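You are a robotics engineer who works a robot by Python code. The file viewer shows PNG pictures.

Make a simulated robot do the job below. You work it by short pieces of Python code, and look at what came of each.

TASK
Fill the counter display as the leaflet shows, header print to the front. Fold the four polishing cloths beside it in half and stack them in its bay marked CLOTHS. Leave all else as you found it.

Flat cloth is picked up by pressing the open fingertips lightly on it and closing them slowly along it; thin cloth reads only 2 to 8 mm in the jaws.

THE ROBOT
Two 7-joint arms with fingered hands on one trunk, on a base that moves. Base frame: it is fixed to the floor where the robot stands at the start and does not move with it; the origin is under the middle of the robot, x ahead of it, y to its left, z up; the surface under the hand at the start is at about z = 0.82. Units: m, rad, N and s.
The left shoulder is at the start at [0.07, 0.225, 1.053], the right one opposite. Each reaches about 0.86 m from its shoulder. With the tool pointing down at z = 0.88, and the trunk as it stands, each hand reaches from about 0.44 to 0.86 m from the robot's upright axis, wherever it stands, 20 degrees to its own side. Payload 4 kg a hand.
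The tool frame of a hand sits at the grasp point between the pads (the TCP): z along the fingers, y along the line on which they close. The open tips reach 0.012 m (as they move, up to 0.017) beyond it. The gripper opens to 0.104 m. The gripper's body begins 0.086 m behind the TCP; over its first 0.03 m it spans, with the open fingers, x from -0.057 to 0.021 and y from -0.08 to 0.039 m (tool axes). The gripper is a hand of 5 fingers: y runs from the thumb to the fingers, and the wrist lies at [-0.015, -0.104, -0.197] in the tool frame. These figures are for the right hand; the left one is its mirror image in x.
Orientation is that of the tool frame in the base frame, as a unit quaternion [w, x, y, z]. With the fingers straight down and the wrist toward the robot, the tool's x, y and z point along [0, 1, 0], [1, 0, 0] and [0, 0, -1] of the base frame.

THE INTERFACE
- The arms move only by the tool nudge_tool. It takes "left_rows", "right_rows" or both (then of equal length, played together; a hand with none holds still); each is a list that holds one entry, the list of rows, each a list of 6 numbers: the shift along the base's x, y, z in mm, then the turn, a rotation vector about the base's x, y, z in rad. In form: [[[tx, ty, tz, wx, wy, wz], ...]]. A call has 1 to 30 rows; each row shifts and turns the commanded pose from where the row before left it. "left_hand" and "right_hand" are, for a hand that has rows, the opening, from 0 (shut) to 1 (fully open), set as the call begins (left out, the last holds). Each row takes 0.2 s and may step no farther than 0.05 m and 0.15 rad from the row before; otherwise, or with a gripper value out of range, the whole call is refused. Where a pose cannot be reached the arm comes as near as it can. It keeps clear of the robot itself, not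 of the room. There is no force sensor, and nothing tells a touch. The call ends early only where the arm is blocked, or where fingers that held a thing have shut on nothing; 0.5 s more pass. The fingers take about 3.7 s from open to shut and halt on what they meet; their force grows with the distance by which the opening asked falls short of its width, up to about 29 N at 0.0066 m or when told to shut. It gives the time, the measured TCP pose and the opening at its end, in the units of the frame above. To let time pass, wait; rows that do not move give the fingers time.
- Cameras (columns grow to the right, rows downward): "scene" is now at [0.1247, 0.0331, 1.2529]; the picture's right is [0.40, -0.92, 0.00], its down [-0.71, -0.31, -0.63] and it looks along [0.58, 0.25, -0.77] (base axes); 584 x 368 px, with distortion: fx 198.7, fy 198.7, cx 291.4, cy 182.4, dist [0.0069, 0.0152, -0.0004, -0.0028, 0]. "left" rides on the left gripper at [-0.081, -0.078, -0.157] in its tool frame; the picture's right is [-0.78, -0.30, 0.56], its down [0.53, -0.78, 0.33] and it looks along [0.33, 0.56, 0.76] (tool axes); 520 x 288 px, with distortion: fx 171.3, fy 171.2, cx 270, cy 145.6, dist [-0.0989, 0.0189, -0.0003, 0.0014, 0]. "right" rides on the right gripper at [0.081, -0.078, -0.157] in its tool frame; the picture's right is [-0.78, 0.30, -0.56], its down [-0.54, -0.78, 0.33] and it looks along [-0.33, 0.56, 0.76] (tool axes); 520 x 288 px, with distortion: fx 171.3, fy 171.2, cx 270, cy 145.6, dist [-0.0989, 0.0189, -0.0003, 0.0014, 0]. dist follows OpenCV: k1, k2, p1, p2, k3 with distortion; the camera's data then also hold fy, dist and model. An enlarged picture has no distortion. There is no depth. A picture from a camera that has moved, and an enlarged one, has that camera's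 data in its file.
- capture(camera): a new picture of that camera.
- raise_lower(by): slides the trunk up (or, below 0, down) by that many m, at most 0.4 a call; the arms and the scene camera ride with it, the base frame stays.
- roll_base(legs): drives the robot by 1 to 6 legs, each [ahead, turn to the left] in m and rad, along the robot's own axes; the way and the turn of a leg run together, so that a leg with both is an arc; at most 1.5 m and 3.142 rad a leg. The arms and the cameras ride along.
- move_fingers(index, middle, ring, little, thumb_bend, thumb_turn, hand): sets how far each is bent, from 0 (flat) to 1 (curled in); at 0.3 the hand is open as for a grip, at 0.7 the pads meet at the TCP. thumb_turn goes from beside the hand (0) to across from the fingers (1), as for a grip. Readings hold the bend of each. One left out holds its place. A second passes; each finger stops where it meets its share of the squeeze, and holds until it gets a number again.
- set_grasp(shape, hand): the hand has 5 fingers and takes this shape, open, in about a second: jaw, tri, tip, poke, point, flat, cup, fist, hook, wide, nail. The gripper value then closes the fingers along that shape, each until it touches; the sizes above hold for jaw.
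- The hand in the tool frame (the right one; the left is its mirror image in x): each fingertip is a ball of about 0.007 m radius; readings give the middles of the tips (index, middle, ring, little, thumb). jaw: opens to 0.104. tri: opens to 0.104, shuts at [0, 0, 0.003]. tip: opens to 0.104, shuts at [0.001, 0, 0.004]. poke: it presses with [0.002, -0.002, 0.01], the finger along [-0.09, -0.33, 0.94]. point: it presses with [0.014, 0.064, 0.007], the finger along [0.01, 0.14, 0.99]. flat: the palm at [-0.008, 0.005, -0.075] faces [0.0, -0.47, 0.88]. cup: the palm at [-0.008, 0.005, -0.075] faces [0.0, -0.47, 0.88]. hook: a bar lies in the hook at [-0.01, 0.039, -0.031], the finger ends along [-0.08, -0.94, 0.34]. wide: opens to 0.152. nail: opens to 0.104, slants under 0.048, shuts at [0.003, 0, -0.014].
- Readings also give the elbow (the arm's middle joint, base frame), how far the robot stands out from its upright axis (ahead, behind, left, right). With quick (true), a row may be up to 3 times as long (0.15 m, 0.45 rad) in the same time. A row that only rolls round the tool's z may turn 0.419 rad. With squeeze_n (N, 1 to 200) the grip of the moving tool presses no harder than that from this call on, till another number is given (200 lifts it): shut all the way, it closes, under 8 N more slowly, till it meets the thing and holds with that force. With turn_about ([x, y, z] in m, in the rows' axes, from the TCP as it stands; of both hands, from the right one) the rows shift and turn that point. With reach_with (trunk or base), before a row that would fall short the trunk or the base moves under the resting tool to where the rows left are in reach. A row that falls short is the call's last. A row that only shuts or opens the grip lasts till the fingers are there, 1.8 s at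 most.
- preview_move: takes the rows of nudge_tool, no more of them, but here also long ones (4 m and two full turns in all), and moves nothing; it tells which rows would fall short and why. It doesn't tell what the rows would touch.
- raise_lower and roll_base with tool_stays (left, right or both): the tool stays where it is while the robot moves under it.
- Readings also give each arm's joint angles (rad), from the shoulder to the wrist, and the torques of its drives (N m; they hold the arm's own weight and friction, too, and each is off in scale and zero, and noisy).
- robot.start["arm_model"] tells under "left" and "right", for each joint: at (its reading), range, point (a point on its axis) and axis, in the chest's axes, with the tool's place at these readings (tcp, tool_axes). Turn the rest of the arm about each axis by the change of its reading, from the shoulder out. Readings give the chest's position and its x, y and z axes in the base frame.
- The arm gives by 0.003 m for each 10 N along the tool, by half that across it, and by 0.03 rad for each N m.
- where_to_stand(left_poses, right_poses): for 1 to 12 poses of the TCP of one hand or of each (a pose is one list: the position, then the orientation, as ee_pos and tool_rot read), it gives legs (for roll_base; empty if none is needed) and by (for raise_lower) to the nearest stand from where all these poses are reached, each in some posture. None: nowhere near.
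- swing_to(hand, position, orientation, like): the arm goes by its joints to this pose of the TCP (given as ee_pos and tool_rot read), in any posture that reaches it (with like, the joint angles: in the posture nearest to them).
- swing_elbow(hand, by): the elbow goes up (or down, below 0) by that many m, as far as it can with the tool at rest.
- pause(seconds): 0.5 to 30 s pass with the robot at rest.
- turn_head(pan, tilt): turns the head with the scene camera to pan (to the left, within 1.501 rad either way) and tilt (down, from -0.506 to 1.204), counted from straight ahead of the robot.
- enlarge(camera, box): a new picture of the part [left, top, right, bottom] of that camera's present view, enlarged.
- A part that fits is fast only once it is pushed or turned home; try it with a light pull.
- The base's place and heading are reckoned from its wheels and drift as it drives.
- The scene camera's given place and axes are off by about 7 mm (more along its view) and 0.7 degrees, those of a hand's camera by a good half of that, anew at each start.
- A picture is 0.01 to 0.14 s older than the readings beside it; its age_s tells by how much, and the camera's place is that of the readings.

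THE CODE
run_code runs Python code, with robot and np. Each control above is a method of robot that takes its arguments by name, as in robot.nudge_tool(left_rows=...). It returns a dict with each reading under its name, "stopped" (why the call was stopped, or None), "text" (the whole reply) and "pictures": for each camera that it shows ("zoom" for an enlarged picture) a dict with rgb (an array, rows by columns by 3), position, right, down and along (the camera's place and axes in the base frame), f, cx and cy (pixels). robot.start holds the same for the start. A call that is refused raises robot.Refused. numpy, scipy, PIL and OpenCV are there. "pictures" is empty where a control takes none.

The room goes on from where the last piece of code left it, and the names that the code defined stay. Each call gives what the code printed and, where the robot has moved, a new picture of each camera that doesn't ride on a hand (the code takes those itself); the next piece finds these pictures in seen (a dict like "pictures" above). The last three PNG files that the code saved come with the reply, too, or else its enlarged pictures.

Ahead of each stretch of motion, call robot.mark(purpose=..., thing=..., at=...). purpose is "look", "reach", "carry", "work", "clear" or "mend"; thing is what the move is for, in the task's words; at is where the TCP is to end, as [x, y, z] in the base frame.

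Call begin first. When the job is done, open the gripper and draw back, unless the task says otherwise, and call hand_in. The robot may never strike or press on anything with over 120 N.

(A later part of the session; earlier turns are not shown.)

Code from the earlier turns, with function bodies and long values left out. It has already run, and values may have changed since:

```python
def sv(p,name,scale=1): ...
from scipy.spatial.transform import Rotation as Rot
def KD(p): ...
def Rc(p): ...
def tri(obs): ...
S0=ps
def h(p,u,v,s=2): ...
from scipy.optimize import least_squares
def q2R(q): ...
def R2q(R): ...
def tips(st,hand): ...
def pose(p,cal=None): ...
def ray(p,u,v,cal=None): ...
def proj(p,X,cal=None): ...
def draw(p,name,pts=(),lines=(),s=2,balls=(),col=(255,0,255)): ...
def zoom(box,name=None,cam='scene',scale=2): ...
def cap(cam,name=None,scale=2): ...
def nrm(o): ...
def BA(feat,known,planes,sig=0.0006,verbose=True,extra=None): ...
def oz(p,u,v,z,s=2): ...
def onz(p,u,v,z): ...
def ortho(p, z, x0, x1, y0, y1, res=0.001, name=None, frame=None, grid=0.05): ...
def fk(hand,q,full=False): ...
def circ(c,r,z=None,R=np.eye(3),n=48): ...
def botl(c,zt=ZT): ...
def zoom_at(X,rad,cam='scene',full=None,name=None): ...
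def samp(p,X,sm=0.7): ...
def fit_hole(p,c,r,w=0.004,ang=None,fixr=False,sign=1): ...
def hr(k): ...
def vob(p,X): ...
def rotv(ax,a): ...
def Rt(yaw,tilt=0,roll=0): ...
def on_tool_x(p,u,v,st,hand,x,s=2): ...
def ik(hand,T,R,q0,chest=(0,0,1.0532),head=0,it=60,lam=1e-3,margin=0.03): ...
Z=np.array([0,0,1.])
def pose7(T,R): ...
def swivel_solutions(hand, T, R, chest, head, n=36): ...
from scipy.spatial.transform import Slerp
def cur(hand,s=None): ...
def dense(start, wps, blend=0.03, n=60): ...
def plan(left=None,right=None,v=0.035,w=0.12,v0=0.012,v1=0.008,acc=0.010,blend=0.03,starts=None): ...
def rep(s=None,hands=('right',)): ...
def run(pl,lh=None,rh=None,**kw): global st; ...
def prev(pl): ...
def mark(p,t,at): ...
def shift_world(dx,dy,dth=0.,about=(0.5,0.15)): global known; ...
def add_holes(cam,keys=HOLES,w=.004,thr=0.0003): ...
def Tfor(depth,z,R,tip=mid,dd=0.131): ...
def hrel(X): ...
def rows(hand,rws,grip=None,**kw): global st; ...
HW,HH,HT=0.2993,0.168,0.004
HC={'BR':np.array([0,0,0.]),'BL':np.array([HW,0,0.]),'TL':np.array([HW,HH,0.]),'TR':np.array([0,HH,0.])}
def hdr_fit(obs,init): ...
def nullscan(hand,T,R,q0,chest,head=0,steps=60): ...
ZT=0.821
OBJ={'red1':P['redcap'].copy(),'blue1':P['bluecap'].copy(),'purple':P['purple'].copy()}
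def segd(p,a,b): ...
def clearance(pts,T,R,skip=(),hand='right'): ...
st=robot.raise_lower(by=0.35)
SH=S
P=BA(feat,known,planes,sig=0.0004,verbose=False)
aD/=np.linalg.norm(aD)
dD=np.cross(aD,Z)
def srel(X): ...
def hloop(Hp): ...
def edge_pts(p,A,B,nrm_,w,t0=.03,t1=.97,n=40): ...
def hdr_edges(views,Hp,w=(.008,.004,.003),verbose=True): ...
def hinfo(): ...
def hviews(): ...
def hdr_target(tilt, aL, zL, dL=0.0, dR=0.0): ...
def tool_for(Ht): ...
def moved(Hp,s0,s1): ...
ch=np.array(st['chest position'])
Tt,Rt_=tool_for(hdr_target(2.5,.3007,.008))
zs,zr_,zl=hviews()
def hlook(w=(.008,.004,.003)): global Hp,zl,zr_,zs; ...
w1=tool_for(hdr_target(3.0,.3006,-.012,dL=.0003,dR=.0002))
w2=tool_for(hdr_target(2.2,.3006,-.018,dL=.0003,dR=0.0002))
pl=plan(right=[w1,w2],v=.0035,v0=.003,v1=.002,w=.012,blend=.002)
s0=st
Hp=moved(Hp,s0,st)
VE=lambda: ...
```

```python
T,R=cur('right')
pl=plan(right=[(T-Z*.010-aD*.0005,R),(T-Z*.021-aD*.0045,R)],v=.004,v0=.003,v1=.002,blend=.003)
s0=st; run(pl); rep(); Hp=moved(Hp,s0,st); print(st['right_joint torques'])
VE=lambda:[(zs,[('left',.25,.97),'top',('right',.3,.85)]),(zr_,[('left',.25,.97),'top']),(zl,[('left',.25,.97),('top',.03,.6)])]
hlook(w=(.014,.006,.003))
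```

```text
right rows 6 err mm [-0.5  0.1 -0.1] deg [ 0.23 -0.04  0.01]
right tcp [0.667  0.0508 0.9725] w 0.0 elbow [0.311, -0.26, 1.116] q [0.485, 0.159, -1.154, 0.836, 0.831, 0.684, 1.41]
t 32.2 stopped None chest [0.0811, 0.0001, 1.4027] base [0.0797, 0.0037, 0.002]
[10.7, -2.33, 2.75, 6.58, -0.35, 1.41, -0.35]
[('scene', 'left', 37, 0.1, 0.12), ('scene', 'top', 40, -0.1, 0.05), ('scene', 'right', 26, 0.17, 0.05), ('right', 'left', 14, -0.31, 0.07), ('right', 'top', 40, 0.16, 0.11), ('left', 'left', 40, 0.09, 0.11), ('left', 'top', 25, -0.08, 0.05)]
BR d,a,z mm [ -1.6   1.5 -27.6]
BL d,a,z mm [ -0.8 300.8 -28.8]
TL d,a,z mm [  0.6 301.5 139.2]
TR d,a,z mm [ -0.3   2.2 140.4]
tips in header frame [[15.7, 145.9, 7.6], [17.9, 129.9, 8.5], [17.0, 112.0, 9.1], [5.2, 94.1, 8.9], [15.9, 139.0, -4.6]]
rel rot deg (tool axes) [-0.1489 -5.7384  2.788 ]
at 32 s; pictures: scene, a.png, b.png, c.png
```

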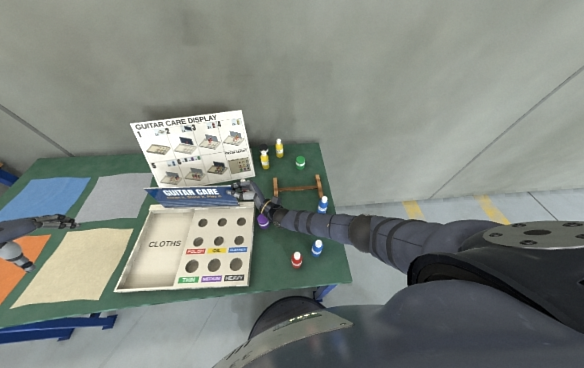

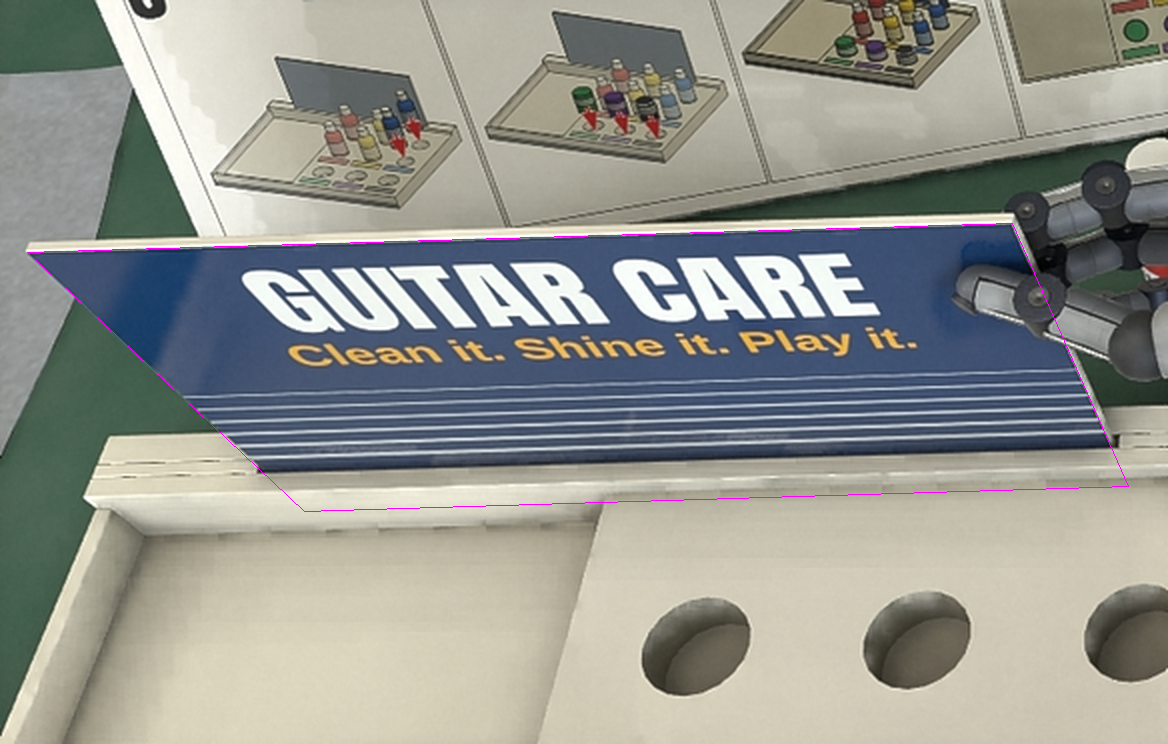

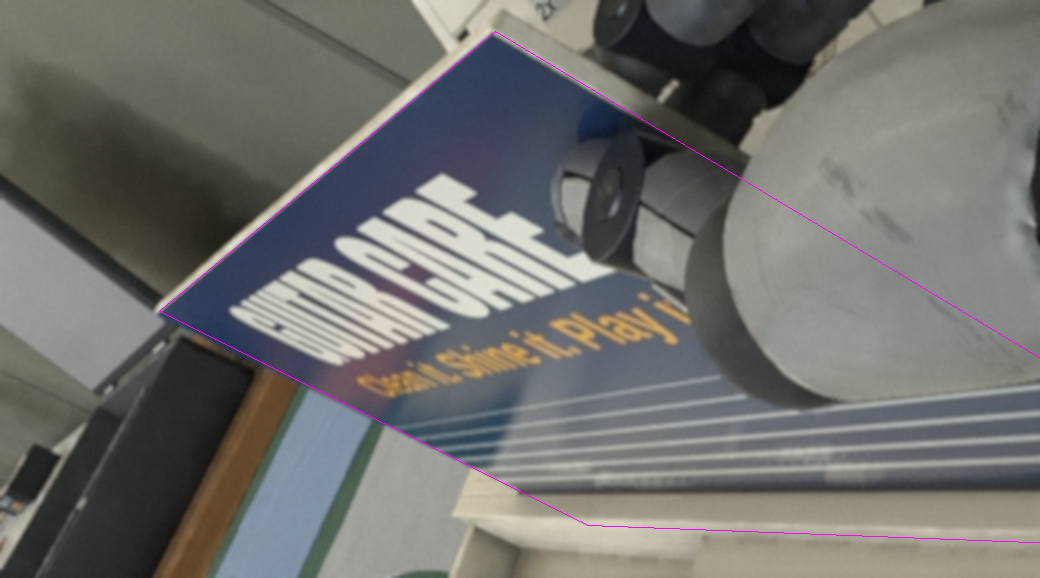

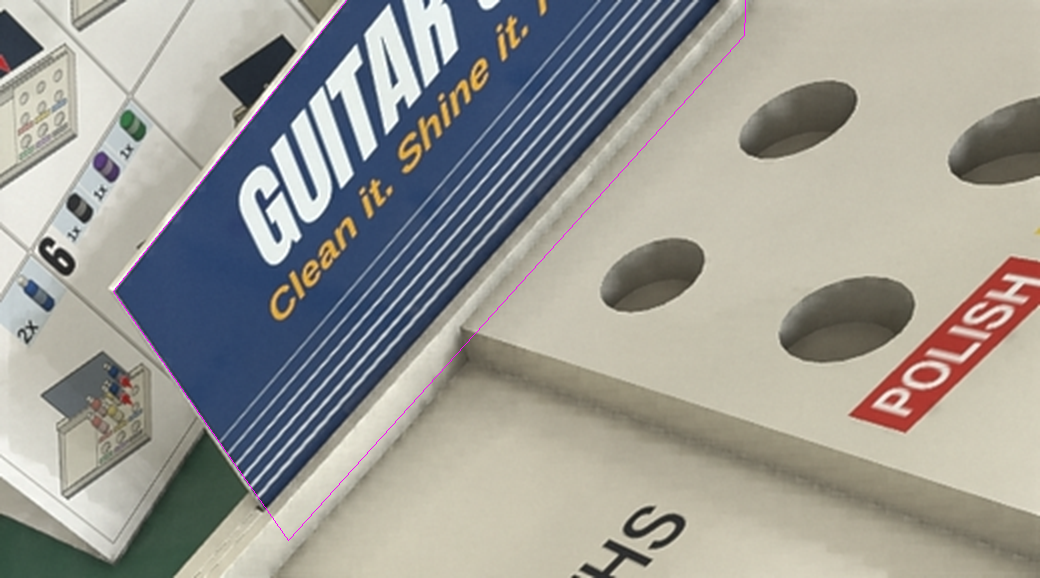

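```python
def hand_spheres(w,hand='right'):
    k=(w-.018)/(.104-.018); L=lambda a,b:np.array(a)+k*(np.array(b)-np.array(a)); S=[]
    ch={.006:[L((.016,.004),(.058,.003)),L((.022,-.011),(.051,-.014)),L((.031,-.032),(.044,-.038)),np.array((.026,-.075))],
       -.011:[L((.017,.004),(.059,.004)),L((.029,-.007),(.062,-.011)),L((.038,-.028),(.056,-.033)),np.array((.028,-.075))],
       -.027:[L((.017,0),(.06,0)),L((.03,-.01),(.062,-.015)),L((.038,-.031),(.056,-.036)),np.array((.028,-.078))],
       -.044:[L((.019,-.012),(.057,-.019)),L((.024,-.024),(.052,-.032)),L((.028,-.045),(.042,-.052)),np.array((.024,-.082))]}
    for x,c in ch.items():
        for i in range(3):
            for t in np.linspace(0,1,4,endpoint=False): S.append(np.r_[x,c[i]+t*(c[i+1]-c[i]),.0078+.001*(i+t)/2])
    th=[np.r_[L((-.017,.003),(-.059,.002)),.0085],np.r_[L((-.025,-.019),(-.0535,-.02)),.0095],np.r_[L((-.036,-.053),(-.048,-.055)),.013],np.r_[-.04,-.095,.02]]
    for i in range(3):
        for t in np.linspace(0,1,4,endpoint=False): S.append(np.r_[0,th[i]+t*(th[i+1]-th[i])])
    for x in(.006,-.018,-.04):
        for t in np.linspace(0,1,4): S.append([x,.022-.06*t,-.088-.035*t,.018])
    S+=[[-.015,-.056,-.135,.043],[-.015,-.08,-.166,.045],[-.015,-.104,-.197,.05],[.083,-.087,-.168,.03],[.05,-.07,-.155,.018]]
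    S=np.array(S,float)
    if hand=='left': S[:,0]*=-1
    return S
def sd_box(X,c,Rb,half):
    q=np.abs((X-c)@Rb)-half; return np.linalg.norm(np.maximum(q,0),axis=1)+np.minimum(q.max(1),0)
def sd_cyl(X,c,r,z0,z1):
    q=np.c_[np.linalg.norm(X[:,:2]-c[:2],axis=1)-r,np.maximum(z0-X[:,2],X[:,2]-z1)]; return np.linalg.norm(np.maximum(q,0),axis=1)+np.minimum(q.max(1),0)
JARS=('purple','green','black')
def SF(d,a,z): X=P['slotR']+dD*d+aD*a; X[2]=z; return X
def obstacles():
    Rb=np.c_[dD,aD,Z]; O={}
    O['header']=lambda X:sd_box(X,SF(0,.151,.93),Rb,np.array([.003,.151,.071]))
    O['rail']=lambda X:sd_box(X,SF(0,.151,.84),Rb,np.array([.0125,.209,.0215]))
    O['deck']=lambda X:sd_box(X,SF(-.15,.0615,.837),Rb,np.array([.14,.1195,.017]))
    O['wallL']=lambda X:sd_box(X,SF(-.15,.357,.837),Rb,np.array([.14,.003,.017]))
    O['wallF']=lambda X:sd_box(X,SF(-.287,.27,.837),Rb,np.array([.003,.09,.017]))
    l=P['leafBL']-P['leafBR'];l[2]=0;L=np.linalg.norm(l);l/=L;n=np.cross(l,Z);up=Z*np.cos(LEAN)+n*np.sin(LEAN)
    O['leaflet']=lambda X:sd_box(X,(P['leafBL']+P['leafBR'])/2+up*.1485,np.c_[np.cross(l,up),l,up],np.array([.002,L/2,.1485]))
    O['leafback']=lambda X:sd_box(X,(P['leafBL']+P['leafBR'])/2+n*.08+Z*.04,np.c_[n,l,Z],np.array([.05,L/2,.04]))
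    for k,o in OBJ.items():
        if k in JARS: O[k]=lambda X,o=o:sd_cyl(X,o,.0205,o[2]-.057,o[2])
        else: O[k]=lambda X,o=o:np.minimum(sd_cyl(X,o,.0165,o[2]-.105,o[2]-.024),sd_cyl(X,o,.011,o[2]-.03,o[2]))
    return O
LT,_=tri([h(S0,630,8),h(SH,258,247)]); print('leaflet TL',LT,_); 
l=P['leafBL']-P['leafBR'];l[2]=0;l/=np.linalg.norm(l); LEAN=np.arctan2((LT-P['leafBL'])@np.cross(l,Z),LT[2]-P['leafBL'][2]); print(np.degrees(LEAN),np.linalg.norm(LT-P['leafBL']))
def check(pl,w,skip=(),held=None,chest=None,head=None,verbose=False,q0=None,top=4):
    O=obstacles(); res={}; qs={}
    chest=np.array(st['chest position']) if chest is None else np.array(chest)
    head=np.arctan2(st['chest axes'][0][1],st['chest axes'][0][0]) if head is None else head
    ALL={}
    for hand,x in pl.items():
        q=np.array((q0 or {}).get(hand,st[hand+'_joint angles'])); n=len(x['T']); worst=0; ALL[hand]=[]
        ww=w[hand] if isinstance(w,dict) else w
        for i,(T,R) in enumerate(zip(x['T'],x['R'])):
            wi=ww if np.isscalar(ww) else np.clip(ww[0]+np.sign(ww[1]-ww[0])*i*.2*.028,min(ww),max(ww))
            S=hand_spheres(wi,hand)
            q,e,pts=ik(hand,T,R,q,chest,head); worst=max(worst,e)
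            X=T+S[:,:3]@R.T; r=S[:,3]; nh=len(r)
            t=np.linspace(0,1,7)[:,None]; X=np.r_[X,pts[5]+t*(pts[3]-pts[5]),pts[3]+t[1:]*(pts[1]-pts[3])]; r=np.r_[r,np.full(7,.05),np.full(6,.06)]
            if held is not None and hand=='right': X=np.r_[X,T+held[:,:3]@R.T]; r=np.r_[r,held[:,3]]
            ALL[hand].append((X,r))
            for k,f in O.items():
                if k in skip: continue
                d=f(X)-r; j=d.argmin()
                if (hand,k) not in res or d[j]<res[hand,k][0]: res[hand,k]=(round(float(d[j]),3),i,int(j) if j<nh else 'arm/held%d'%(j-nh))
            if verbose: print(i,np.round(T,3),np.round(q,2),round(e,4),np.round(pts[3],2))
        qs[hand]=q; print(hand,'n',n-1,'ik err',round(worst,4),'q end',np.round(q,2),'elbow',np.round(pts[3],2))
    print(sorted([(v[0],k[0][0],k[1],v[1],v[2]) for k,v in res.items()],key=lambda a:a[0])[:top])
    if len(ALL)==2:
        m=[((np.linalg.norm(a[0][:,None]-b[0][None],axis=2)-a[1][:,None]-b[1][None]).min(),i) for i,(a,b) in enumerate(zip(ALL['left'],ALL['right']))]; print('arm-arm',np.round(min(m),3))
    return qs
GP=np.array([-.0025,0,.004])   # where a round thing's axis passes, tool frame
def grasp_T(o,z,R): return np.r_[o[:2],z]-R@GP
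T,R=cur('right'); T=T-Z*.002
Rg=Rt(20,10); Tg=grasp_T(OBJ['red1'],.882,Rg)
mid=Slerp([0,1],Rot.from_matrix([R,Rg]))
pl=plan(right=[(T-aD*.035+Z*.012,R),(SF(.04,-.05,1.02),mid(.7).as_matrix()),(Tg+Z*.09,Rg),(Tg+Z*.058,Rg)],starts={'right':(T,R)})
check(pl,(.018,.062),verbose=True); prev(pl)
check(plan(right=[(Tg,Rg)],starts={'right':(Tg+Z*.058,Rg)}),.062)
```

```text
leaflet TL [1.0252 0.3339 1.084 ] [0.001, 0.001]
30.55570467004587 0.30107158487845354
0 [0.667 0.051 0.97 ] [ 0.49  0.15 -1.16  0.82  0.83  0.69  1.42] 0.0001 [ 0.31 -0.26  1.12]
1 [0.662 0.036 0.976] [ 0.46  0.21 -1.14  0.91  0.84  0.67  1.4 ] 0.0002 [ 0.3  -0.28  1.11]
2 [0.659 0.018 0.984] [ 0.45  0.29 -1.12  1.02  0.85  0.62  1.37] 0.0002 [ 0.3  -0.3   1.12]
3 [0.66  0.013 0.987] [ 0.45  0.34 -1.1   1.11  0.85  0.5   1.27] 0.0001 [ 0.3  -0.32  1.12]
4 [0.662 0.009 0.991] [ 0.44  0.38 -1.06  1.2   0.85  0.37  1.17] 0.0001 [ 0.29 -0.33  1.12]
5 [0.664 0.005 0.995] [ 0.44  0.41 -1.01  1.27  0.84  0.23  1.07] 0.0001 [ 0.29 -0.34  1.13]
6 [0.667 0.001 0.998] [ 0.43  0.43 -0.95  1.34  0.82  0.09  0.98] 0.0002 [ 0.29 -0.35  1.13]
7 [ 0.67  -0.004  1.002] [ 0.41  0.43 -0.87  1.4   0.77 -0.06  0.91] 0.0002 [ 0.29 -0.35  1.13]
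8 [ 0.672 -0.007  1.006] [ 0.41  0.42 -0.82  1.45  0.7  -0.2   0.87] 0.0001 [ 0.29 -0.35  1.13]
9 [ 0.675 -0.011  1.008] [ 0.42  0.42 -0.79  1.48  0.62 -0.32  0.84] 0.0002 [ 0.29 -0.35  1.13]
10 [ 0.678 -0.013  1.01 ] [ 0.45  0.41 -0.79  1.51  0.55 -0.44  0.83] 0.0001 [ 0.3  -0.34  1.13]
11 [ 0.681 -0.015  1.011] [ 0.49  0.41 -0.81  1.53  0.49 -0.54  0.81] 0.0 [ 0.31 -0.34  1.14]
12 [ 0.686 -0.017  1.011] [ 0.53  0.39 -0.83  1.53  0.45 -0.64  0.78] 0.0 [ 0.32 -0.34  1.14]
13 [ 0.694 -0.016  1.006] [ 0.59  0.37 -0.87  1.5   0.41 -0.71  0.75] 0.0 [ 0.33 -0.33  1.15]
14 [ 0.704 -0.012  0.997] [ 0.64  0.33 -0.92  1.44  0.36 -0.77  0.71] 0.0 [ 0.35 -0.32  1.15]
15 [ 0.713 -0.007  0.987] [ 0.69  0.27 -0.96  1.36  0.31 -0.82  0.67] 0.0001 [ 0.36 -0.3   1.16]
16 [ 0.72  -0.003  0.976] [ 0.72  0.23 -1.01  1.29  0.26 -0.85  0.64] 0.0001 [ 0.37 -0.28  1.17]
17 [ 0.723 -0.002  0.957] [ 0.72  0.2  -1.02  1.22  0.24 -0.8   0.64] 0.0001 [ 0.37 -0.27  1.16]
18 [ 0.723 -0.002  0.944] [ 0.71  0.19 -1.02  1.18  0.23 -0.77  0.64] 0.0 [ 0.37 -0.27  1.16]
right n 18 ik err 0.0002 q end [ 0.71  0.19 -1.02  1.18  0.23 -0.77  0.64] elbow [ 0.37 -0.27  1.16]
[(0.004, 'r', 'header', 0, 48), (0.019, 'r', 'red1', 0, 32), (0.019, 'r', 'purple', 0, 72), (0.032, 'r', 'blue2', 1, 'arm/held2')]
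every row is in reach
right fingertips at the last pose, as now bent (base frame): [[0.725, 0.006, 0.943], [0.731, -0.01, 0.943], [0.736, -0.027, 0.946], [0.739, -0.043, 0.959], [0.716, -0.005, 0.942]]
right n 4 ik err 0.0001 q end [ 0.69  0.12 -1.05  0.96  0.17 -0.59  0.67] elbow [ 0.37 -0.25  1.15]
[(0.01, 'r', 'red1', 4, 4), (0.025, 'r', 'rail', 4, 48), (0.032, 'r', 'header', 3, 62), (0.048, 'r', 'deck', 4, 48)]
at 32 s; pictures: scene
```

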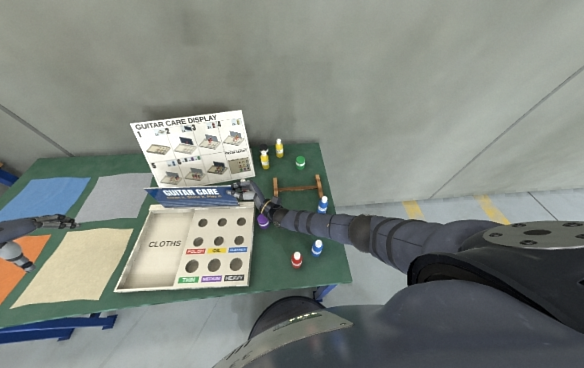

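```python
rows('right',[[0,0,-1.1,0,0,0],[0,0,-1.1,0,0,0]]); rep()
T,R=cur('right')
mark('clear','header',T-aD*.035+Z*.012)
rows('right',[np.zeros(6)]*2,grip=.16); rep()
T,R=cur('right')
pl=plan(right=[(T-aD*.035+Z*.012,R),(SF(.04,-.05,1.02),mid(.7).as_matrix()),(Tg+Z*.09,Rg),(Tg,Rg)],v1=.006,acc=.006)
mark('reach','red bottle (guitar polish)',Tg)
run(pl,rh=.58); rep()
def bot_lines(base,ax=Z,jar=False):
    ax=np.array(ax,float); u=np.cross(ax,[0,1,0]);u/=np.linalg.norm(u); Rb=np.c_[u,np.cross(ax,u),ax]
    pr=[(.02,.0005),(.02,.057)] if jar else [(.0165,.0005),(.0165,.077),(.0105,.088),(.0103,.1045)]
    return [circ(np.array(base)+ax*z,r,R=Rb) for r,z in pr]
def look3(X,rad,lines=(),cams=('scene','right','left'),balls=()):
    out={}
    for cam,n in zip(cams,('a.png','b.png','c.png')):
        full=cap(cam)
        try: p=zoom_at(X,rad,cam,full)
        except Exception as e: print(cam,e); continue
        draw(p,n,lines=lines,balls=balls); out[cam]=p
    return out
b=np.r_[OBJ['red1'][:2],ZT]
V=look3([b,b+Z*.105],.025,bot_lines(b),cams=('scene','right'))
S=cap('scene'); zs=zoom_at(hloop(Hp),.012,full=S); draw(zs,'c.png',lines=[hloop(Hp)])
```

```text
right tcp [0.6672 0.0508 0.972 ] w 0.0 elbow [0.311, -0.258, 1.116] q [0.487, 0.155, -1.155, 0.826, 0.827, 0.693, 1.417]
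t 32.8 stopped None chest [0.0807, 0.0001, 1.4028] base [0.0797, 0.0037, 0.002]
right tcp [0.6673 0.051  0.9704] w 0.0178 elbow [0.311, -0.258, 1.116] q [0.487, 0.154, -1.157, 0.822, 0.827, 0.693, 1.417]
t 34.2 stopped None chest [0.0811, 0.0003, 1.4027] base [0.0797, 0.0037, 0.002]
right rows 21 err mm [-0.5 -0.5 -0.1] deg [ 0.14  0.06 -0.21]
right tcp [ 0.7224 -0.0024  0.8858] w 0.0595 elbow [0.362, -0.245, 1.15] q [0.663, 0.108, -0.995, 0.962, 0.164, -0.595, 0.627]
t 38.9 stopped None chest [0.0811, 0.0001, 1.4029] base [0.0797, 0.0038, 0.002]
at 39 s; pictures: scene, a.png, b.png, c.png
```

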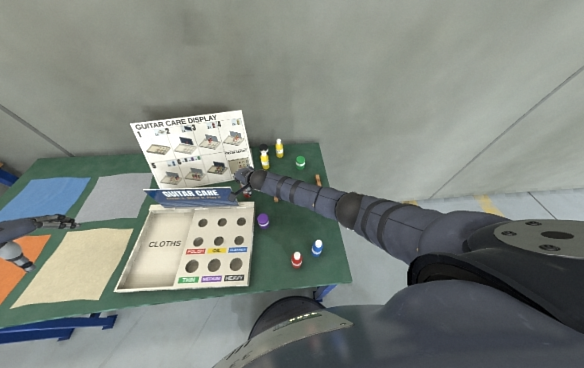

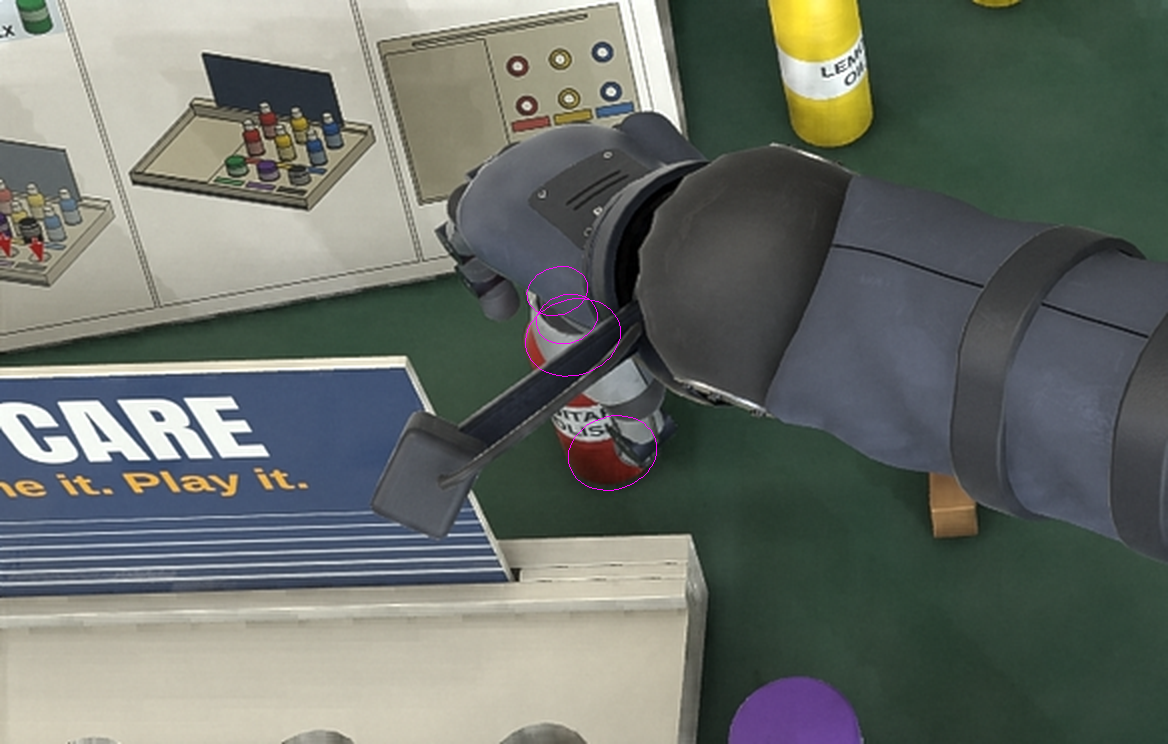

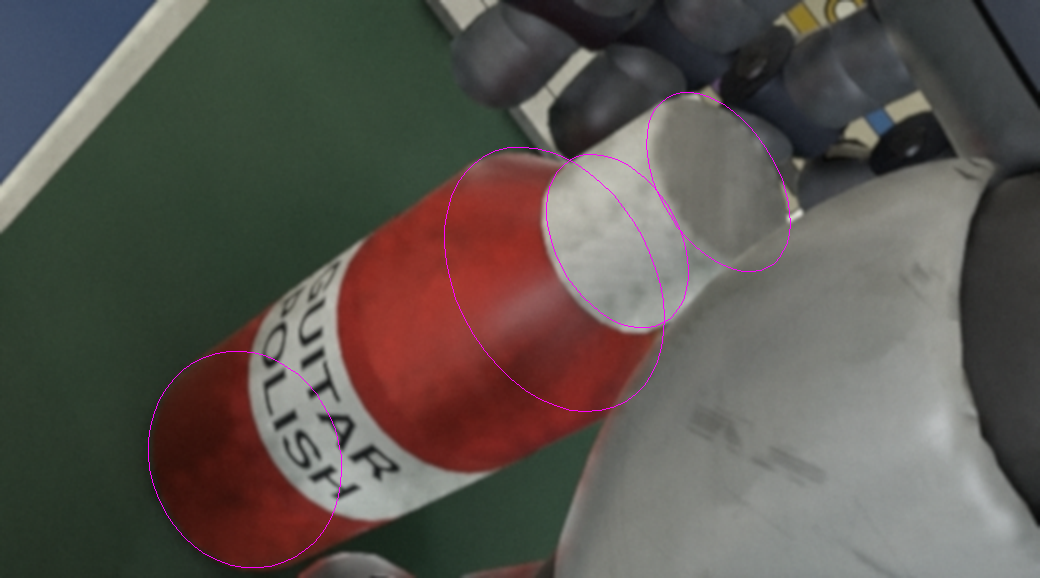

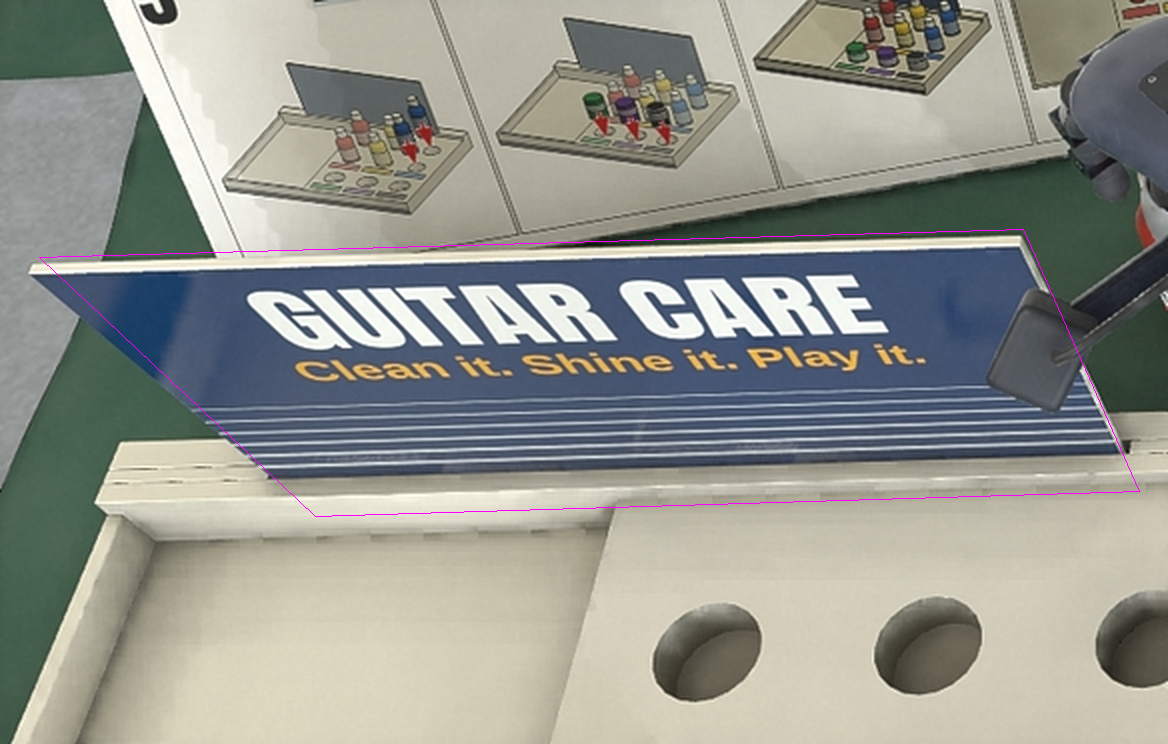

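```python
Hp=hdr_edges([(zs,[('left',.25,.97),'top',('right',.1,.4)]),(zoom_at(hloop(Hp)[1:3]+[hloop(Hp)[0]],.02,'left'),[('left',.25,.97),('top',.03,.6)])],Hp,(.02,.008,.003))
for k in HC: print(k,srel(Hp[0]+Hp[1]@(HC[k]+[0,0,HT/2]))[0].round(1))
_ob=obstacles
def obstacles():
    O=_ob(); Rb=np.c_[dD,aD,Z]; O['header']=lambda X:sd_box(X,Hp[0]+Hp[1]@np.array([HW/2,HH/2,HT/2]),Hp[1],np.array([HW/2,HH/2,.003])); return O
PROF={'bottle':dict(sides=[(.0165,.004,.074),(.0105,.090,.103)],near=[(.0163,.0004),(.0105,.088)],far=[(.0101,.1047)]),
      'jar':dict(sides=[(.02,.004,.040)],near=[(.0198,.0004)],far=[(.0203,.0567)])}
def contour(o,base,ax,kind):
    pr=PROF[kind]; v=o-base; v=v-ax*(v@ax); D=np.linalg.norm(v); e1=v/D; e2=np.cross(ax,e1); X=[];Tn=[];lab=[]
    for i,(r,z0,z1) in enumerate(pr['sides']):
        th=np.arccos(min(r/D,.99))
        for sg in(1,-1):
            for z in np.arange(z0,z1,.003): X.append(base+ax*z+r*(e1*np.cos(th)+sg*e2*np.sin(th)));Tn.append(ax);lab.append('s%d%s'%(i,'+-'[sg<0]))
    for nm in('near','far'):
        for i,(r,z) in enumerate(pr[nm]):
            th=np.arccos(min(r/D,.99)); A=np.linspace(-th,th,15)*.9 if nm=='near' else np.pi+np.linspace(-1,1,13)*(np.pi-th)*.85
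            for a in A: X.append(base+ax*z+r*(e1*np.cos(a)+e2*np.sin(a)));Tn.append(-e1*np.sin(a)+e2*np.cos(a));lab.append(nm+str(i))
    return np.array(X),np.array(Tn),np.array(lab)
def occluded(o,X,hands=('right',)):
    m=np.zeros(len(X),bool)
    for hd in hands:
        T,R=cur(hd); S=hand_spheres(max(st[hd+'_grip_width'],0),hd); C=T+S[:,:3]@R.T; r=S[:,3]*1.08
        keep=np.linalg.norm(C-o,axis=1)>r+.03; C=C[keep];r=r[keep]
        D=X-o;L=np.linalg.norm(D,axis=1);D/=L[:,None]; t=D@(C-o).T; d2=((C-o)**2).sum(1)[None]-t*t
        m|=((d2<r*r)&(t>0)&(t<L[:,None]+.003)).any(1)
    return m
def fit_round(views,base,ax=Z,kind='bottle',w=(.004,.002,.0012),fixax=False,verbose=True,zmin=None,prior=1.):
    base=np.array(base,float);ax=np.array(ax,float)
    for ww in w:
        ob=[]
        for p in views:
            o=pose(p)[0]; X,Tn,lab=contour(o,base,ax,kind); D=X-o;D/=np.linalg.norm(D,axis=1)[:,None]; N=np.cross(D,Tn);N/=np.linalg.norm(N,axis=1)[:,None]
            s=np.linspace(-ww,ww,41); I=samp(p,X[:,None]+N[:,None]*s[None,:,None],sm=1.0)
            g=np.linalg.norm(np.gradient(I,axis=1),axis=2); ok=~np.isnan(g).any(1)&~occluded(o,X)
            if zmin is not None: ok&=X[:,2]>zmin
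            g=np.nan_to_num(g)*np.exp(-.5*(s/ww/1.0)**2); k=g.argmax(1); ok&=(k>0)&(k<40)
            ok&=np.linalg.norm(np.nan_to_num(I[:,0]-I[:,-1]),axis=1)>14
            k=np.clip(k,1,39); i=np.arange(len(k)); den=g[i,k-1]-2*g[i,k]+g[i,k+1]; off=s[k]+(s[1]-s[0])*.5*(g[i,k-1]-g[i,k+1])/np.where(abs(den)<1e-9,-1,den)
            ob.append((p['cam'],o,X+N*off[:,None],N,ok,lab))
        def upd(x): a=ax+np.r_[x[3:5],0]; return base+x[:3],a/np.linalg.norm(a)
        def parts(x):
            b,a=upd(x); return [(((contour(o,b,a,kind)[0]-E)*N).sum(1)*1000) for c,o,E,N,ok,lab in ob]
        sol=least_squares(lambda x:np.r_[np.concatenate([r[o[4]] for r,o in zip(parts(x),ob)]),x[:3]*60*prior,x[3:5]*(3000 if fixax else 4*prior)],np.zeros(5),x_scale=.003,loss='cauchy',f_scale=.25)
        rs=parts(sol.x); base,ax=upd(sol.x)
    if verbose:
        for r,(c,o,E,N,ok,lab) in zip(rs,ob): print(c,{str(l):(int((ok&(lab==l)).sum()),round(float(np.median(r[ok&(lab==l)])),2)) for l in np.unique(lab[ok])})
    return base,ax
bb,ax=fit_round([V['right']],b); print(bb-b,ax)
bb,ax=fit_round([V['right'],V['scene']],b); print(bb-b,ax)
mark('reach','red bottle (guitar polish)',Tg)
rows('right',[np.zeros(6)]*2,grip=0.0,squeeze_n=12); rep(); print(st['right_fingertips'],st['right_bend'])
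V=look3([b,b+Z*.105],.025,bot_lines(b),cams=('scene','right'))
bb,ax=fit_round([V['right'],V['scene']],b); print(bb-b,ax)
```

```text
[('scene', 'left', 37, 0.0, 0.04), ('scene', 'top', 40, -0.05, 0.07), ('scene', 'right', 6, 0.69, 0.02), ('left', 'left', 40, 0.05, 0.09), ('left', 'top', 25, 0.05, 0.06)]
BR [ -0.1   2.1 -28. ]
BL [  0.1 301.4 -28.3]
TL [ -5.7 301.6 139.6]
TR [ -6.    2.3 139.9]
right {'far0': (11, 0.03), 'near0': (15, -0.02), 'near1': (15, 0.0), 's0+': (18, -0.08), 's0-': (24, 0.07), 's1+': (5, 0.25), 's1-': (5, -0.25)}
[-0.002   0.0004  0.0049] [-0.0379  0.0105  0.9992]
right {'far0': (10, 0.03), 'near0': (15, -0.1), 'near1': (15, -0.02), 's0+': (19, -0.15), 's0-': (24, 0.08), 's1+': (5, 0.07), 's1-': (5, -0.2)}
scene {'near0': (11, 0.54), 's0-': (1, -0.11), 's1-': (3, -0.26)}
[-0.0014  0.0003  0.0042] [-0.0367  0.0092  0.9993]
right tcp [ 0.7224 -0.0021  0.8857] w 0.0252 elbow [0.362, -0.244, 1.15] q [0.663, 0.106, -0.995, 0.96, 0.164, -0.597, 0.627]
t 40.9 stopped None chest [0.0809, 0.0002, 1.4029] base [0.0797, 0.0038, 0.002]
[[0.0061, 0.018, 0.0047], [-0.0101, 0.0214, 0.0042], [-0.0272, 0.0136, 0.0004], [-0.0416, 0.016, -0.0121], [0.0003, -0.0214, 0.0027]] [0.61, 0.59, 0.65, 0.65, 0.59, 1.0]
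right {'far0': (7, 0.11), 'near0': (15, -0.11), 'near1': (14, 0.06), 's0+': (5, -0.48), 's0-': (24, 0.12), 's1-': (5, -0.1)}
scene {'near0': (13, 0.69), 's0-': (5, -0.1)}
[-0.0002 -0.      0.0021] [-0.0583 -0.013   0.9982]
at 41 s; pictures: scene, a.png, b.png
```

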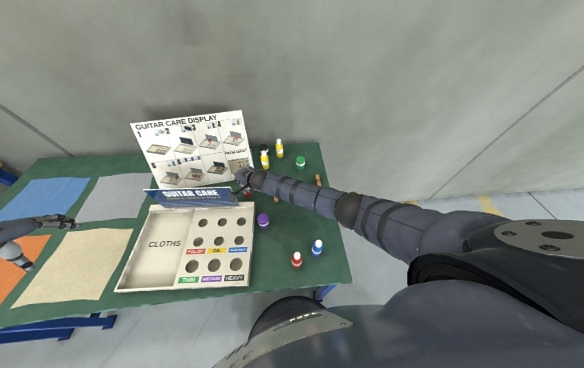

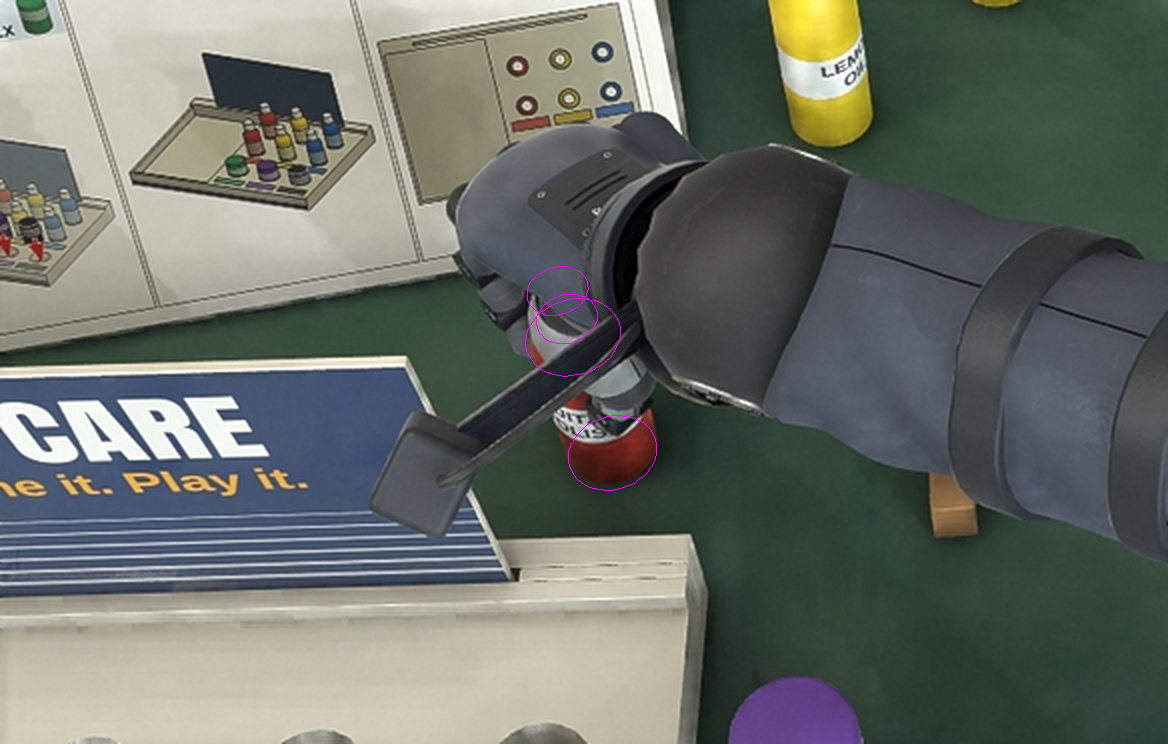

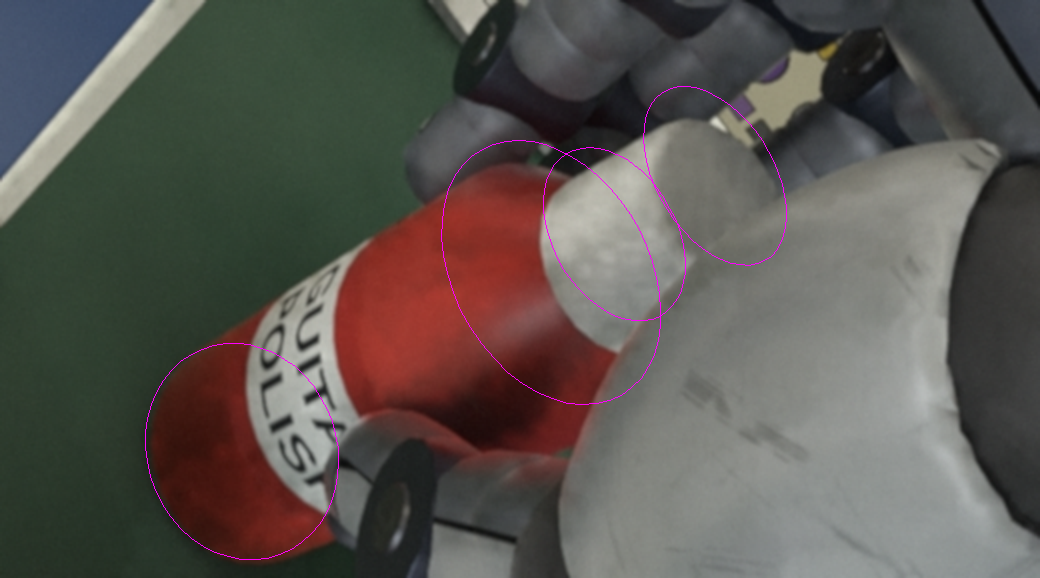

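```python
def held_from(base,ax):
    T,R=cur('right'); return R.T@(np.array(base)-T),R.T@np.array(ax)
def held_now(): T,R=cur('right'); return T+R@HB[0],R@HB[1]
def held_spheres(kind='bottle'):
    pr=[(z,.0165) for z in np.linspace(.012,.07,5)]+[(.095,.011)] if kind=='bottle' else [(z,.02) for z in(.014,.03,.04)]
    return np.array([np.r_[HB[0]+HB[1]*z,r] for z,r in pr])
def pose_for(base,Rnom):
    a=Rnom@HB[1]; c=np.cross(a,Z); R=Rot.from_rotvec(c/max(np.linalg.norm(c),1e-9)*np.arcsin(np.linalg.norm(c))).as_matrix()@Rnom
    return np.array(base)-R@HB[0],R
HB=held_from(b+[0.0003,0,0.0005],[-.033,-.013,.9994])
ZD=P['pol_b'][2]; print(ZD,srel(P['pol_b']))
Rp=Rt(5,10); T,R=cur('right'); OBJ.pop('red1')
hov=pose_for(P['pol_b']+Z*.006,Rp)
pl=plan(right=[(T+Z*.03,R),pose_for(SF(.04,-.06,.91),Rg),pose_for(SF(-.085,-.045,.92),Rt(14,10)),pose_for(SF(-.082,.135,.895),Rp),hov],blend=.05,v1=.005,acc=.006)
check(pl,.028,held=held_spheres(),top=6); prev(pl)
```

```text
0.853542712222925 [[-70.8282 136.4824  -7.4466]]
right n 16 ik err 0.0002 q end [ 0.67 -0.37 -1.13  0.76 -0.27 -1.01  1.21] elbow [ 0.35 -0.09  1.17]
[(0.001, 'r', 'deck', 16, 'arm/held13'), (0.012, 'r', 'header', 16, 32), (0.037, 'r', 'rail', 0, 48), (0.045, 'r', 'purple', 7, 'arm/held13'), (0.078, 'r', 'leaflet', 0, 'arm/held13'), (0.078, 'r', 'leafback', 0, 31)]
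right hand would fall short: row 15, 16 (row 15: the arm would meet the robot's body; short by 0.014 m and 0.0 rad; the last pose is in reach with the trunk moved by -0.05 m; with reach_with the robot looks for a place from which the rows are in reach)
right fingertips at the last pose, as now bent (base frame): [[0.657, 0.199, 0.922], [0.662, 0.183, 0.923], [0.656, 0.166, 0.926], [0.657, 0.151, 0.938], [0.618, 0.19, 0.918]]
at 41 s; pictures: scene
```

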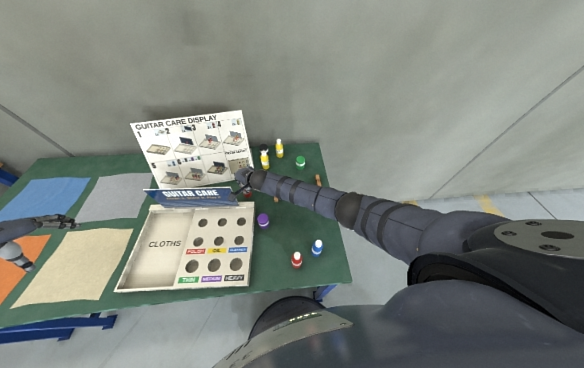

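```python
def reach(hand,wps,dz=0):
    T,R=cur(hand); rws=[]
    for Tt,Rr in wps:
        Tt=np.array(Tt)-Z*dz; rws.append(np.r_[(Tt-T)*1000,Rot.from_matrix(Rr@R.T).as_rotvec()].tolist()); T,R=Tt,Rr
    t=robot.preview_move(**{hand+'_rows':[rws]})['text'].split('\n')[0]
    return 'ok' if t.startswith('every') else t[t.find('(')+1:][:95]
def gp(o,z,yaw,tilt): R=Rt(yaw,tilt); return grasp_T(o,z,R),R
cands={'polb':[gp(P['pol_b'],.89,5,10)],'polb15':[gp(P['pol_b'],.89,10,15)],'polf':[gp(P['pol_f'],.89,-5,10)],'polf5':[gp(P['pol_f'],.89,5,10)],
'red2_0':[gp(OBJ['red2'],.882,0,10)],'red2_20':[gp(OBJ['red2'],.882,20,10)],'red2_0t0':[gp(OBJ['red2'],.882,0,0)],'blue2_0':[gp(OBJ['blue2'],.882,0,10)],'blue2_20':[gp(OBJ['blue2'],.882,20,10)],'blue2_0t0':[gp(OBJ['blue2'],.882,0,0)],
'yel2':[gp(OBJ['yel2'],.882,-5,15)],'yel1':[gp(OBJ['yel1'],.882,0,10)],'black':[gp(OBJ['black'],.866,-5,20)],'green':[gp(OBJ['green'],.866,0,10)],
'thin':[gp(P['thin'],.874,20,10)],'heavy':[gp(P['heavy'],.874,20,20)],'heavy0':[gp(P['heavy'],.874,0,10)]}
for dz in(-.07,-.12,-.17,-.24):
    print('trunk',round(.35+dz,2))
    for k,w_ in cands.items(): print('  ',k,reach('right',[(w_[0][0]+Z*.08,w_[0][1])]+w_,dz))
```

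```text
trunk 0.28
   polb ok
   polb15 ok
   polf row 1: the arm would meet the robot's body; short by 0.011 m and 0.017 rad; the last pose is in
   polf5 row 2: the arm would meet the robot's body; short by 0.009 m and 0.0 rad; the last pose is in r
   red2_0 row 1: the arm would meet the robot's body; short by 0.025 m and 0.017 rad; another posture of 
   red2_20 row 1: joint 4 at its end (1 is at the shoulder); short by 0.016 m and 0.0 rad; another posture
   red2_0t0 ok
   blue2_0 row 1: joint 4 at its end (1 is at the shoulder); short by 0.028 m and 0.017 rad; another postu
   blue2_20 row 1: joint 4 at its end (1 is at the shoulder); short by 0.024 m and 0.0 rad; another posture
   blue2_0t0 row 1: joint 4 at its end (1 is at the shoulder); short by 0.026 m and 0.017 rad; another postu
   yel2 row 2: the arm is stretched; short by 0.049 m and 0.0 rad; the last pose is in reach with the t
   yel1 ok
   black row 1: the arm is stretched; short by 0.046 m and 0.07 rad; the last pose is in reach with the 
   green ok
   thin ok
   heavy ok
   heavy0 ok
trunk 0.23
   polb ok
   polb15 ok
   polf row 2: the arm would meet the robot's body; short by 0.069 m and 0.0 rad; the last pose is in r
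   polf5 ok
   red2_0 row 1: joint 4 at its end (1 is at the shoulder); short by 0.047 m and 0.035 rad; another postu
   red2_20 row 1: joint 4 at its end (1 is at the shoulder); short by 0.058 m and 0.0 rad; another posture
   red2_0t0 row 1: joint 4 at its end (1 is at the shoulder); short by 0.041 m and 0.035 rad; another postu
   blue2_0 row 1: joint 4 at its end (1 is at the shoulder); short by 0.072 m and 0.052 rad; another postu
   blue2_20 row 1: joint 4 at its end (1 is at the shoulder); short by 0.069 m and 0.0 rad; another posture
   blue2_0t0 row 1: joint 4 at its end (1 is at the shoulder); short by 0.064 m and 0.052 rad; another postu
   yel2 ok
   yel1 ok
   black row 1: the arm is stretched; short by 0.007 m and 0.017 rad; the last pose is in reach with the
   green ok
   thin ok
   heavy ok
   heavy0 ok
trunk 0.18
   polb ok
   polb15 ok
   polf row 2: the arm would meet the robot's body; short by 0.018 m and 0.0 rad; the last pose is in r
   polf5 ok
   red2_0 row 1: joint 4 at its end (1 is at the shoulder); short by 0.082 m and 0.052 rad; the last pose
   red2_20 row 1: joint 4 at its end (1 is at the shoulder); short by 0.091 m and 0.0 rad; the last pose i
   red2_0t0 row 1: joint 4 at its end (1 is at the shoulder); short by 0.071 m and 0.052 rad; the last pose
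   blue2_0 row 1: joint 4 at its end (1 is at the shoulder); short by 0.105 m and 0.07 rad; the last pose 
   blue2_20 row 1: joint 4 at its end (1 is at the shoulder); short by 0.103 m and 0.0 rad; the last pose i
   blue2_0t0 row 1: joint 4 at its end (1 is at the shoulder); short by 0.094 m and 0.07 rad; the last pose 
   yel2 ok
   yel1 ok
   black row 2: the arm is stretched; short by 0.037 m and 0.0 rad; the last pose is in reach with the t
   green ok
   thin ok
   heavy ok
   heavy0 ok
trunk 0.11
   polb ok
   polb15 ok
   polf ok
   polf5 ok
   red2_0 row 1: joint 4 at its end (1 is at the shoulder); short by 0.122 m and 0.087 rad; the last pose
   red2_20 row 1: joint 4 at its end (1 is at the shoulder); short by 0.13 m and 0.0 rad; the last pose is
   red2_0t0 row 1: joint 4, 6 at its end (1 is at the shoulder); short by 0.105 m and 0.07 rad; the last po
   blue2_0 row 1: joint 4 at its end (1 is at the shoulder); short by 0.146 m and 0.105 rad; the last pose
   blue2_20 row 1: joint 4 at its end (1 is at the shoulder); short by 0.143 m and 0.0 rad; the last pose i
   blue2_0t0 row 1: joint 4 at its end (1 is at the shoulder); short by 0.13 m and 0.087 rad; the last pose 
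   yel2 ok
   yel1 ok
   black ok
   green ok
   thin ok
   heavy ok
   heavy0 ok
at 41 s; pictures: scene
```

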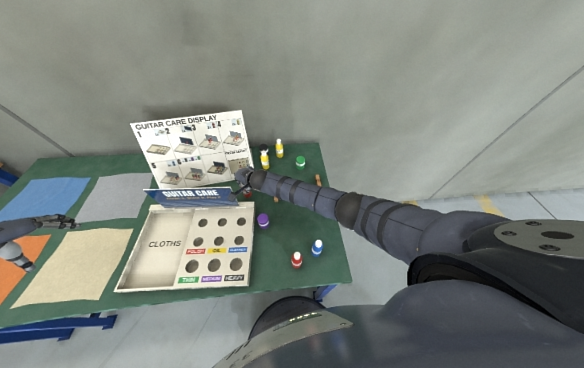

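```python
for dz in(-.17,-.24):
    print('trunk',round(.35+dz,2))
    for nm in('red2','blue2'):
        for yaw,tilt in((-45,0),(-60,0),(-75,0),(-90,0),(-60,10),(-75,10),(-90,10),(-105,10)):
            T_,R_=gp(OBJ[nm],.882,yaw,tilt)
            print('  L',nm,yaw,tilt,reach('left',[(np.array([.5,.2,.98]),R_),(T_+Z*.07,R_),(T_,R_)],dz))
        for yaw,tilt in((90,10),(110,10),(130,10),(90,30)):
            T_,R_=gp(OBJ[nm],.882,yaw,tilt)
            print('  R',nm,yaw,tilt,reach('right',[(np.array([.55,-.1,.98]),R_),(T_+Z*.07,R_),(T_,R_)],dz))
```

```text
trunk 0.18
  L red2 -45 0 ok
  L red2 -60 0 row 3: the arm would meet the other arm; short by 0.052 m and 0.0 rad; another posture of the a
  L red2 -75 0 row 3: the arm would meet the other arm; short by 0.063 m and 0.0 rad; another posture of the a
  L red2 -90 0 row 3: the arm would meet the other arm; short by 0.069 m and 0.0 rad; another posture of the a
  L red2 -60 10 ok
  L red2 -75 10 ok
  L red2 -90 10 row 3: the arm would meet the other arm; short by 0.047 m and 0.0 rad; another posture of the a
  L red2 -105 10 row 3: the arm would meet the other arm; short by 0.055 m and 0.0 rad; another posture of the a
  R red2 90 10 ok
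  R red2 110 10 ok
  R red2 130 10 ok
  R red2 90 30 ok
  L blue2 -45 0 row 2: the arm would meet the other arm; short by 0.097 m and 0.0 rad; the last pose is in reac
  L blue2 -60 0 row 2: the arm would meet the other arm; short by 0.097 m and 0.0 rad; the last pose is in reac
  L blue2 -75 0 row 2: the arm would meet the other arm; short by 0.103 m and 0.0 rad; the last pose is in reac
  L blue2 -90 0 row 2: the arm would meet the other arm; short by 0.106 m and 0.0 rad; the last pose is in reac
  L blue2 -60 10 row 2: the arm would meet the other arm; short by 0.089 m and 0.0 rad; the last pose is in reac
  L blue2 -75 10 row 2: the arm would meet the other arm; short by 0.089 m and 0.0 rad; the last pose is in reac
  L blue2 -90 10 row 2: the arm would meet the other arm; short by 0.094 m and 0.0 rad; the last pose is in reac
  L blue2 -105 10 row 2: the arm would meet the other arm; short by 0.097 m and 0.0 rad; the last pose is in reac
  R blue2 90 10 ok
  R blue2 110 10 ok
  R blue2 130 10 ok
  R blue2 90 30 ok
trunk 0.11
  L red2 -45 0 ok
  L red2 -60 0 ok
  L red2 -75 0 ok
  L red2 -90 0 ok
  L red2 -60 10 row 2: joint 4 at its end (1 is at the shoulder); short by 0.151 m and 0.0 rad; another posture
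  L red2 -75 10 ok
  L red2 -90 10 ok
  L red2 -105 10 ok
  R red2 90 10 ok
  R red2 110 10 ok
  R red2 130 10 ok
  R red2 90 30 ok
  L blue2 -45 0 row 2: the arm would meet the other arm; short by 0.006 m and 0.0 rad; the last pose is in reac
  L blue2 -60 0 row 2: the arm would meet the other arm; short by 0.02 m and 0.0 rad; the last pose is in reach
  L blue2 -75 0 row 2: the arm would meet the other arm; short by 0.033 m and 0.0 rad; the last pose is in reac
  L blue2 -90 0 row 2: the arm would meet the other arm; short by 0.038 m and 0.0 rad; the last pose is in reac
  L blue2 -60 10 row 2: the arm would meet the other arm; short by 0.016 m and 0.0 rad; the last pose is in reac
  L blue2 -75 10 row 2: the arm would meet the other arm; short by 0.026 m and 0.0 rad; the last pose is in reac
  L blue2 -90 10 row 2: the arm would meet the other arm; short by 0.03 m and 0.0 rad; the last pose is in reach
  L blue2 -105 10 row 2: the arm would meet the other arm; short by 0.035 m and 0.0 rad; the last pose is in reac
  R blue2 90 10 ok
  R blue2 110 10 ok
  R blue2 130 10 ok
  R blue2 90 30 ok
at 41 s; pictures: scene
```

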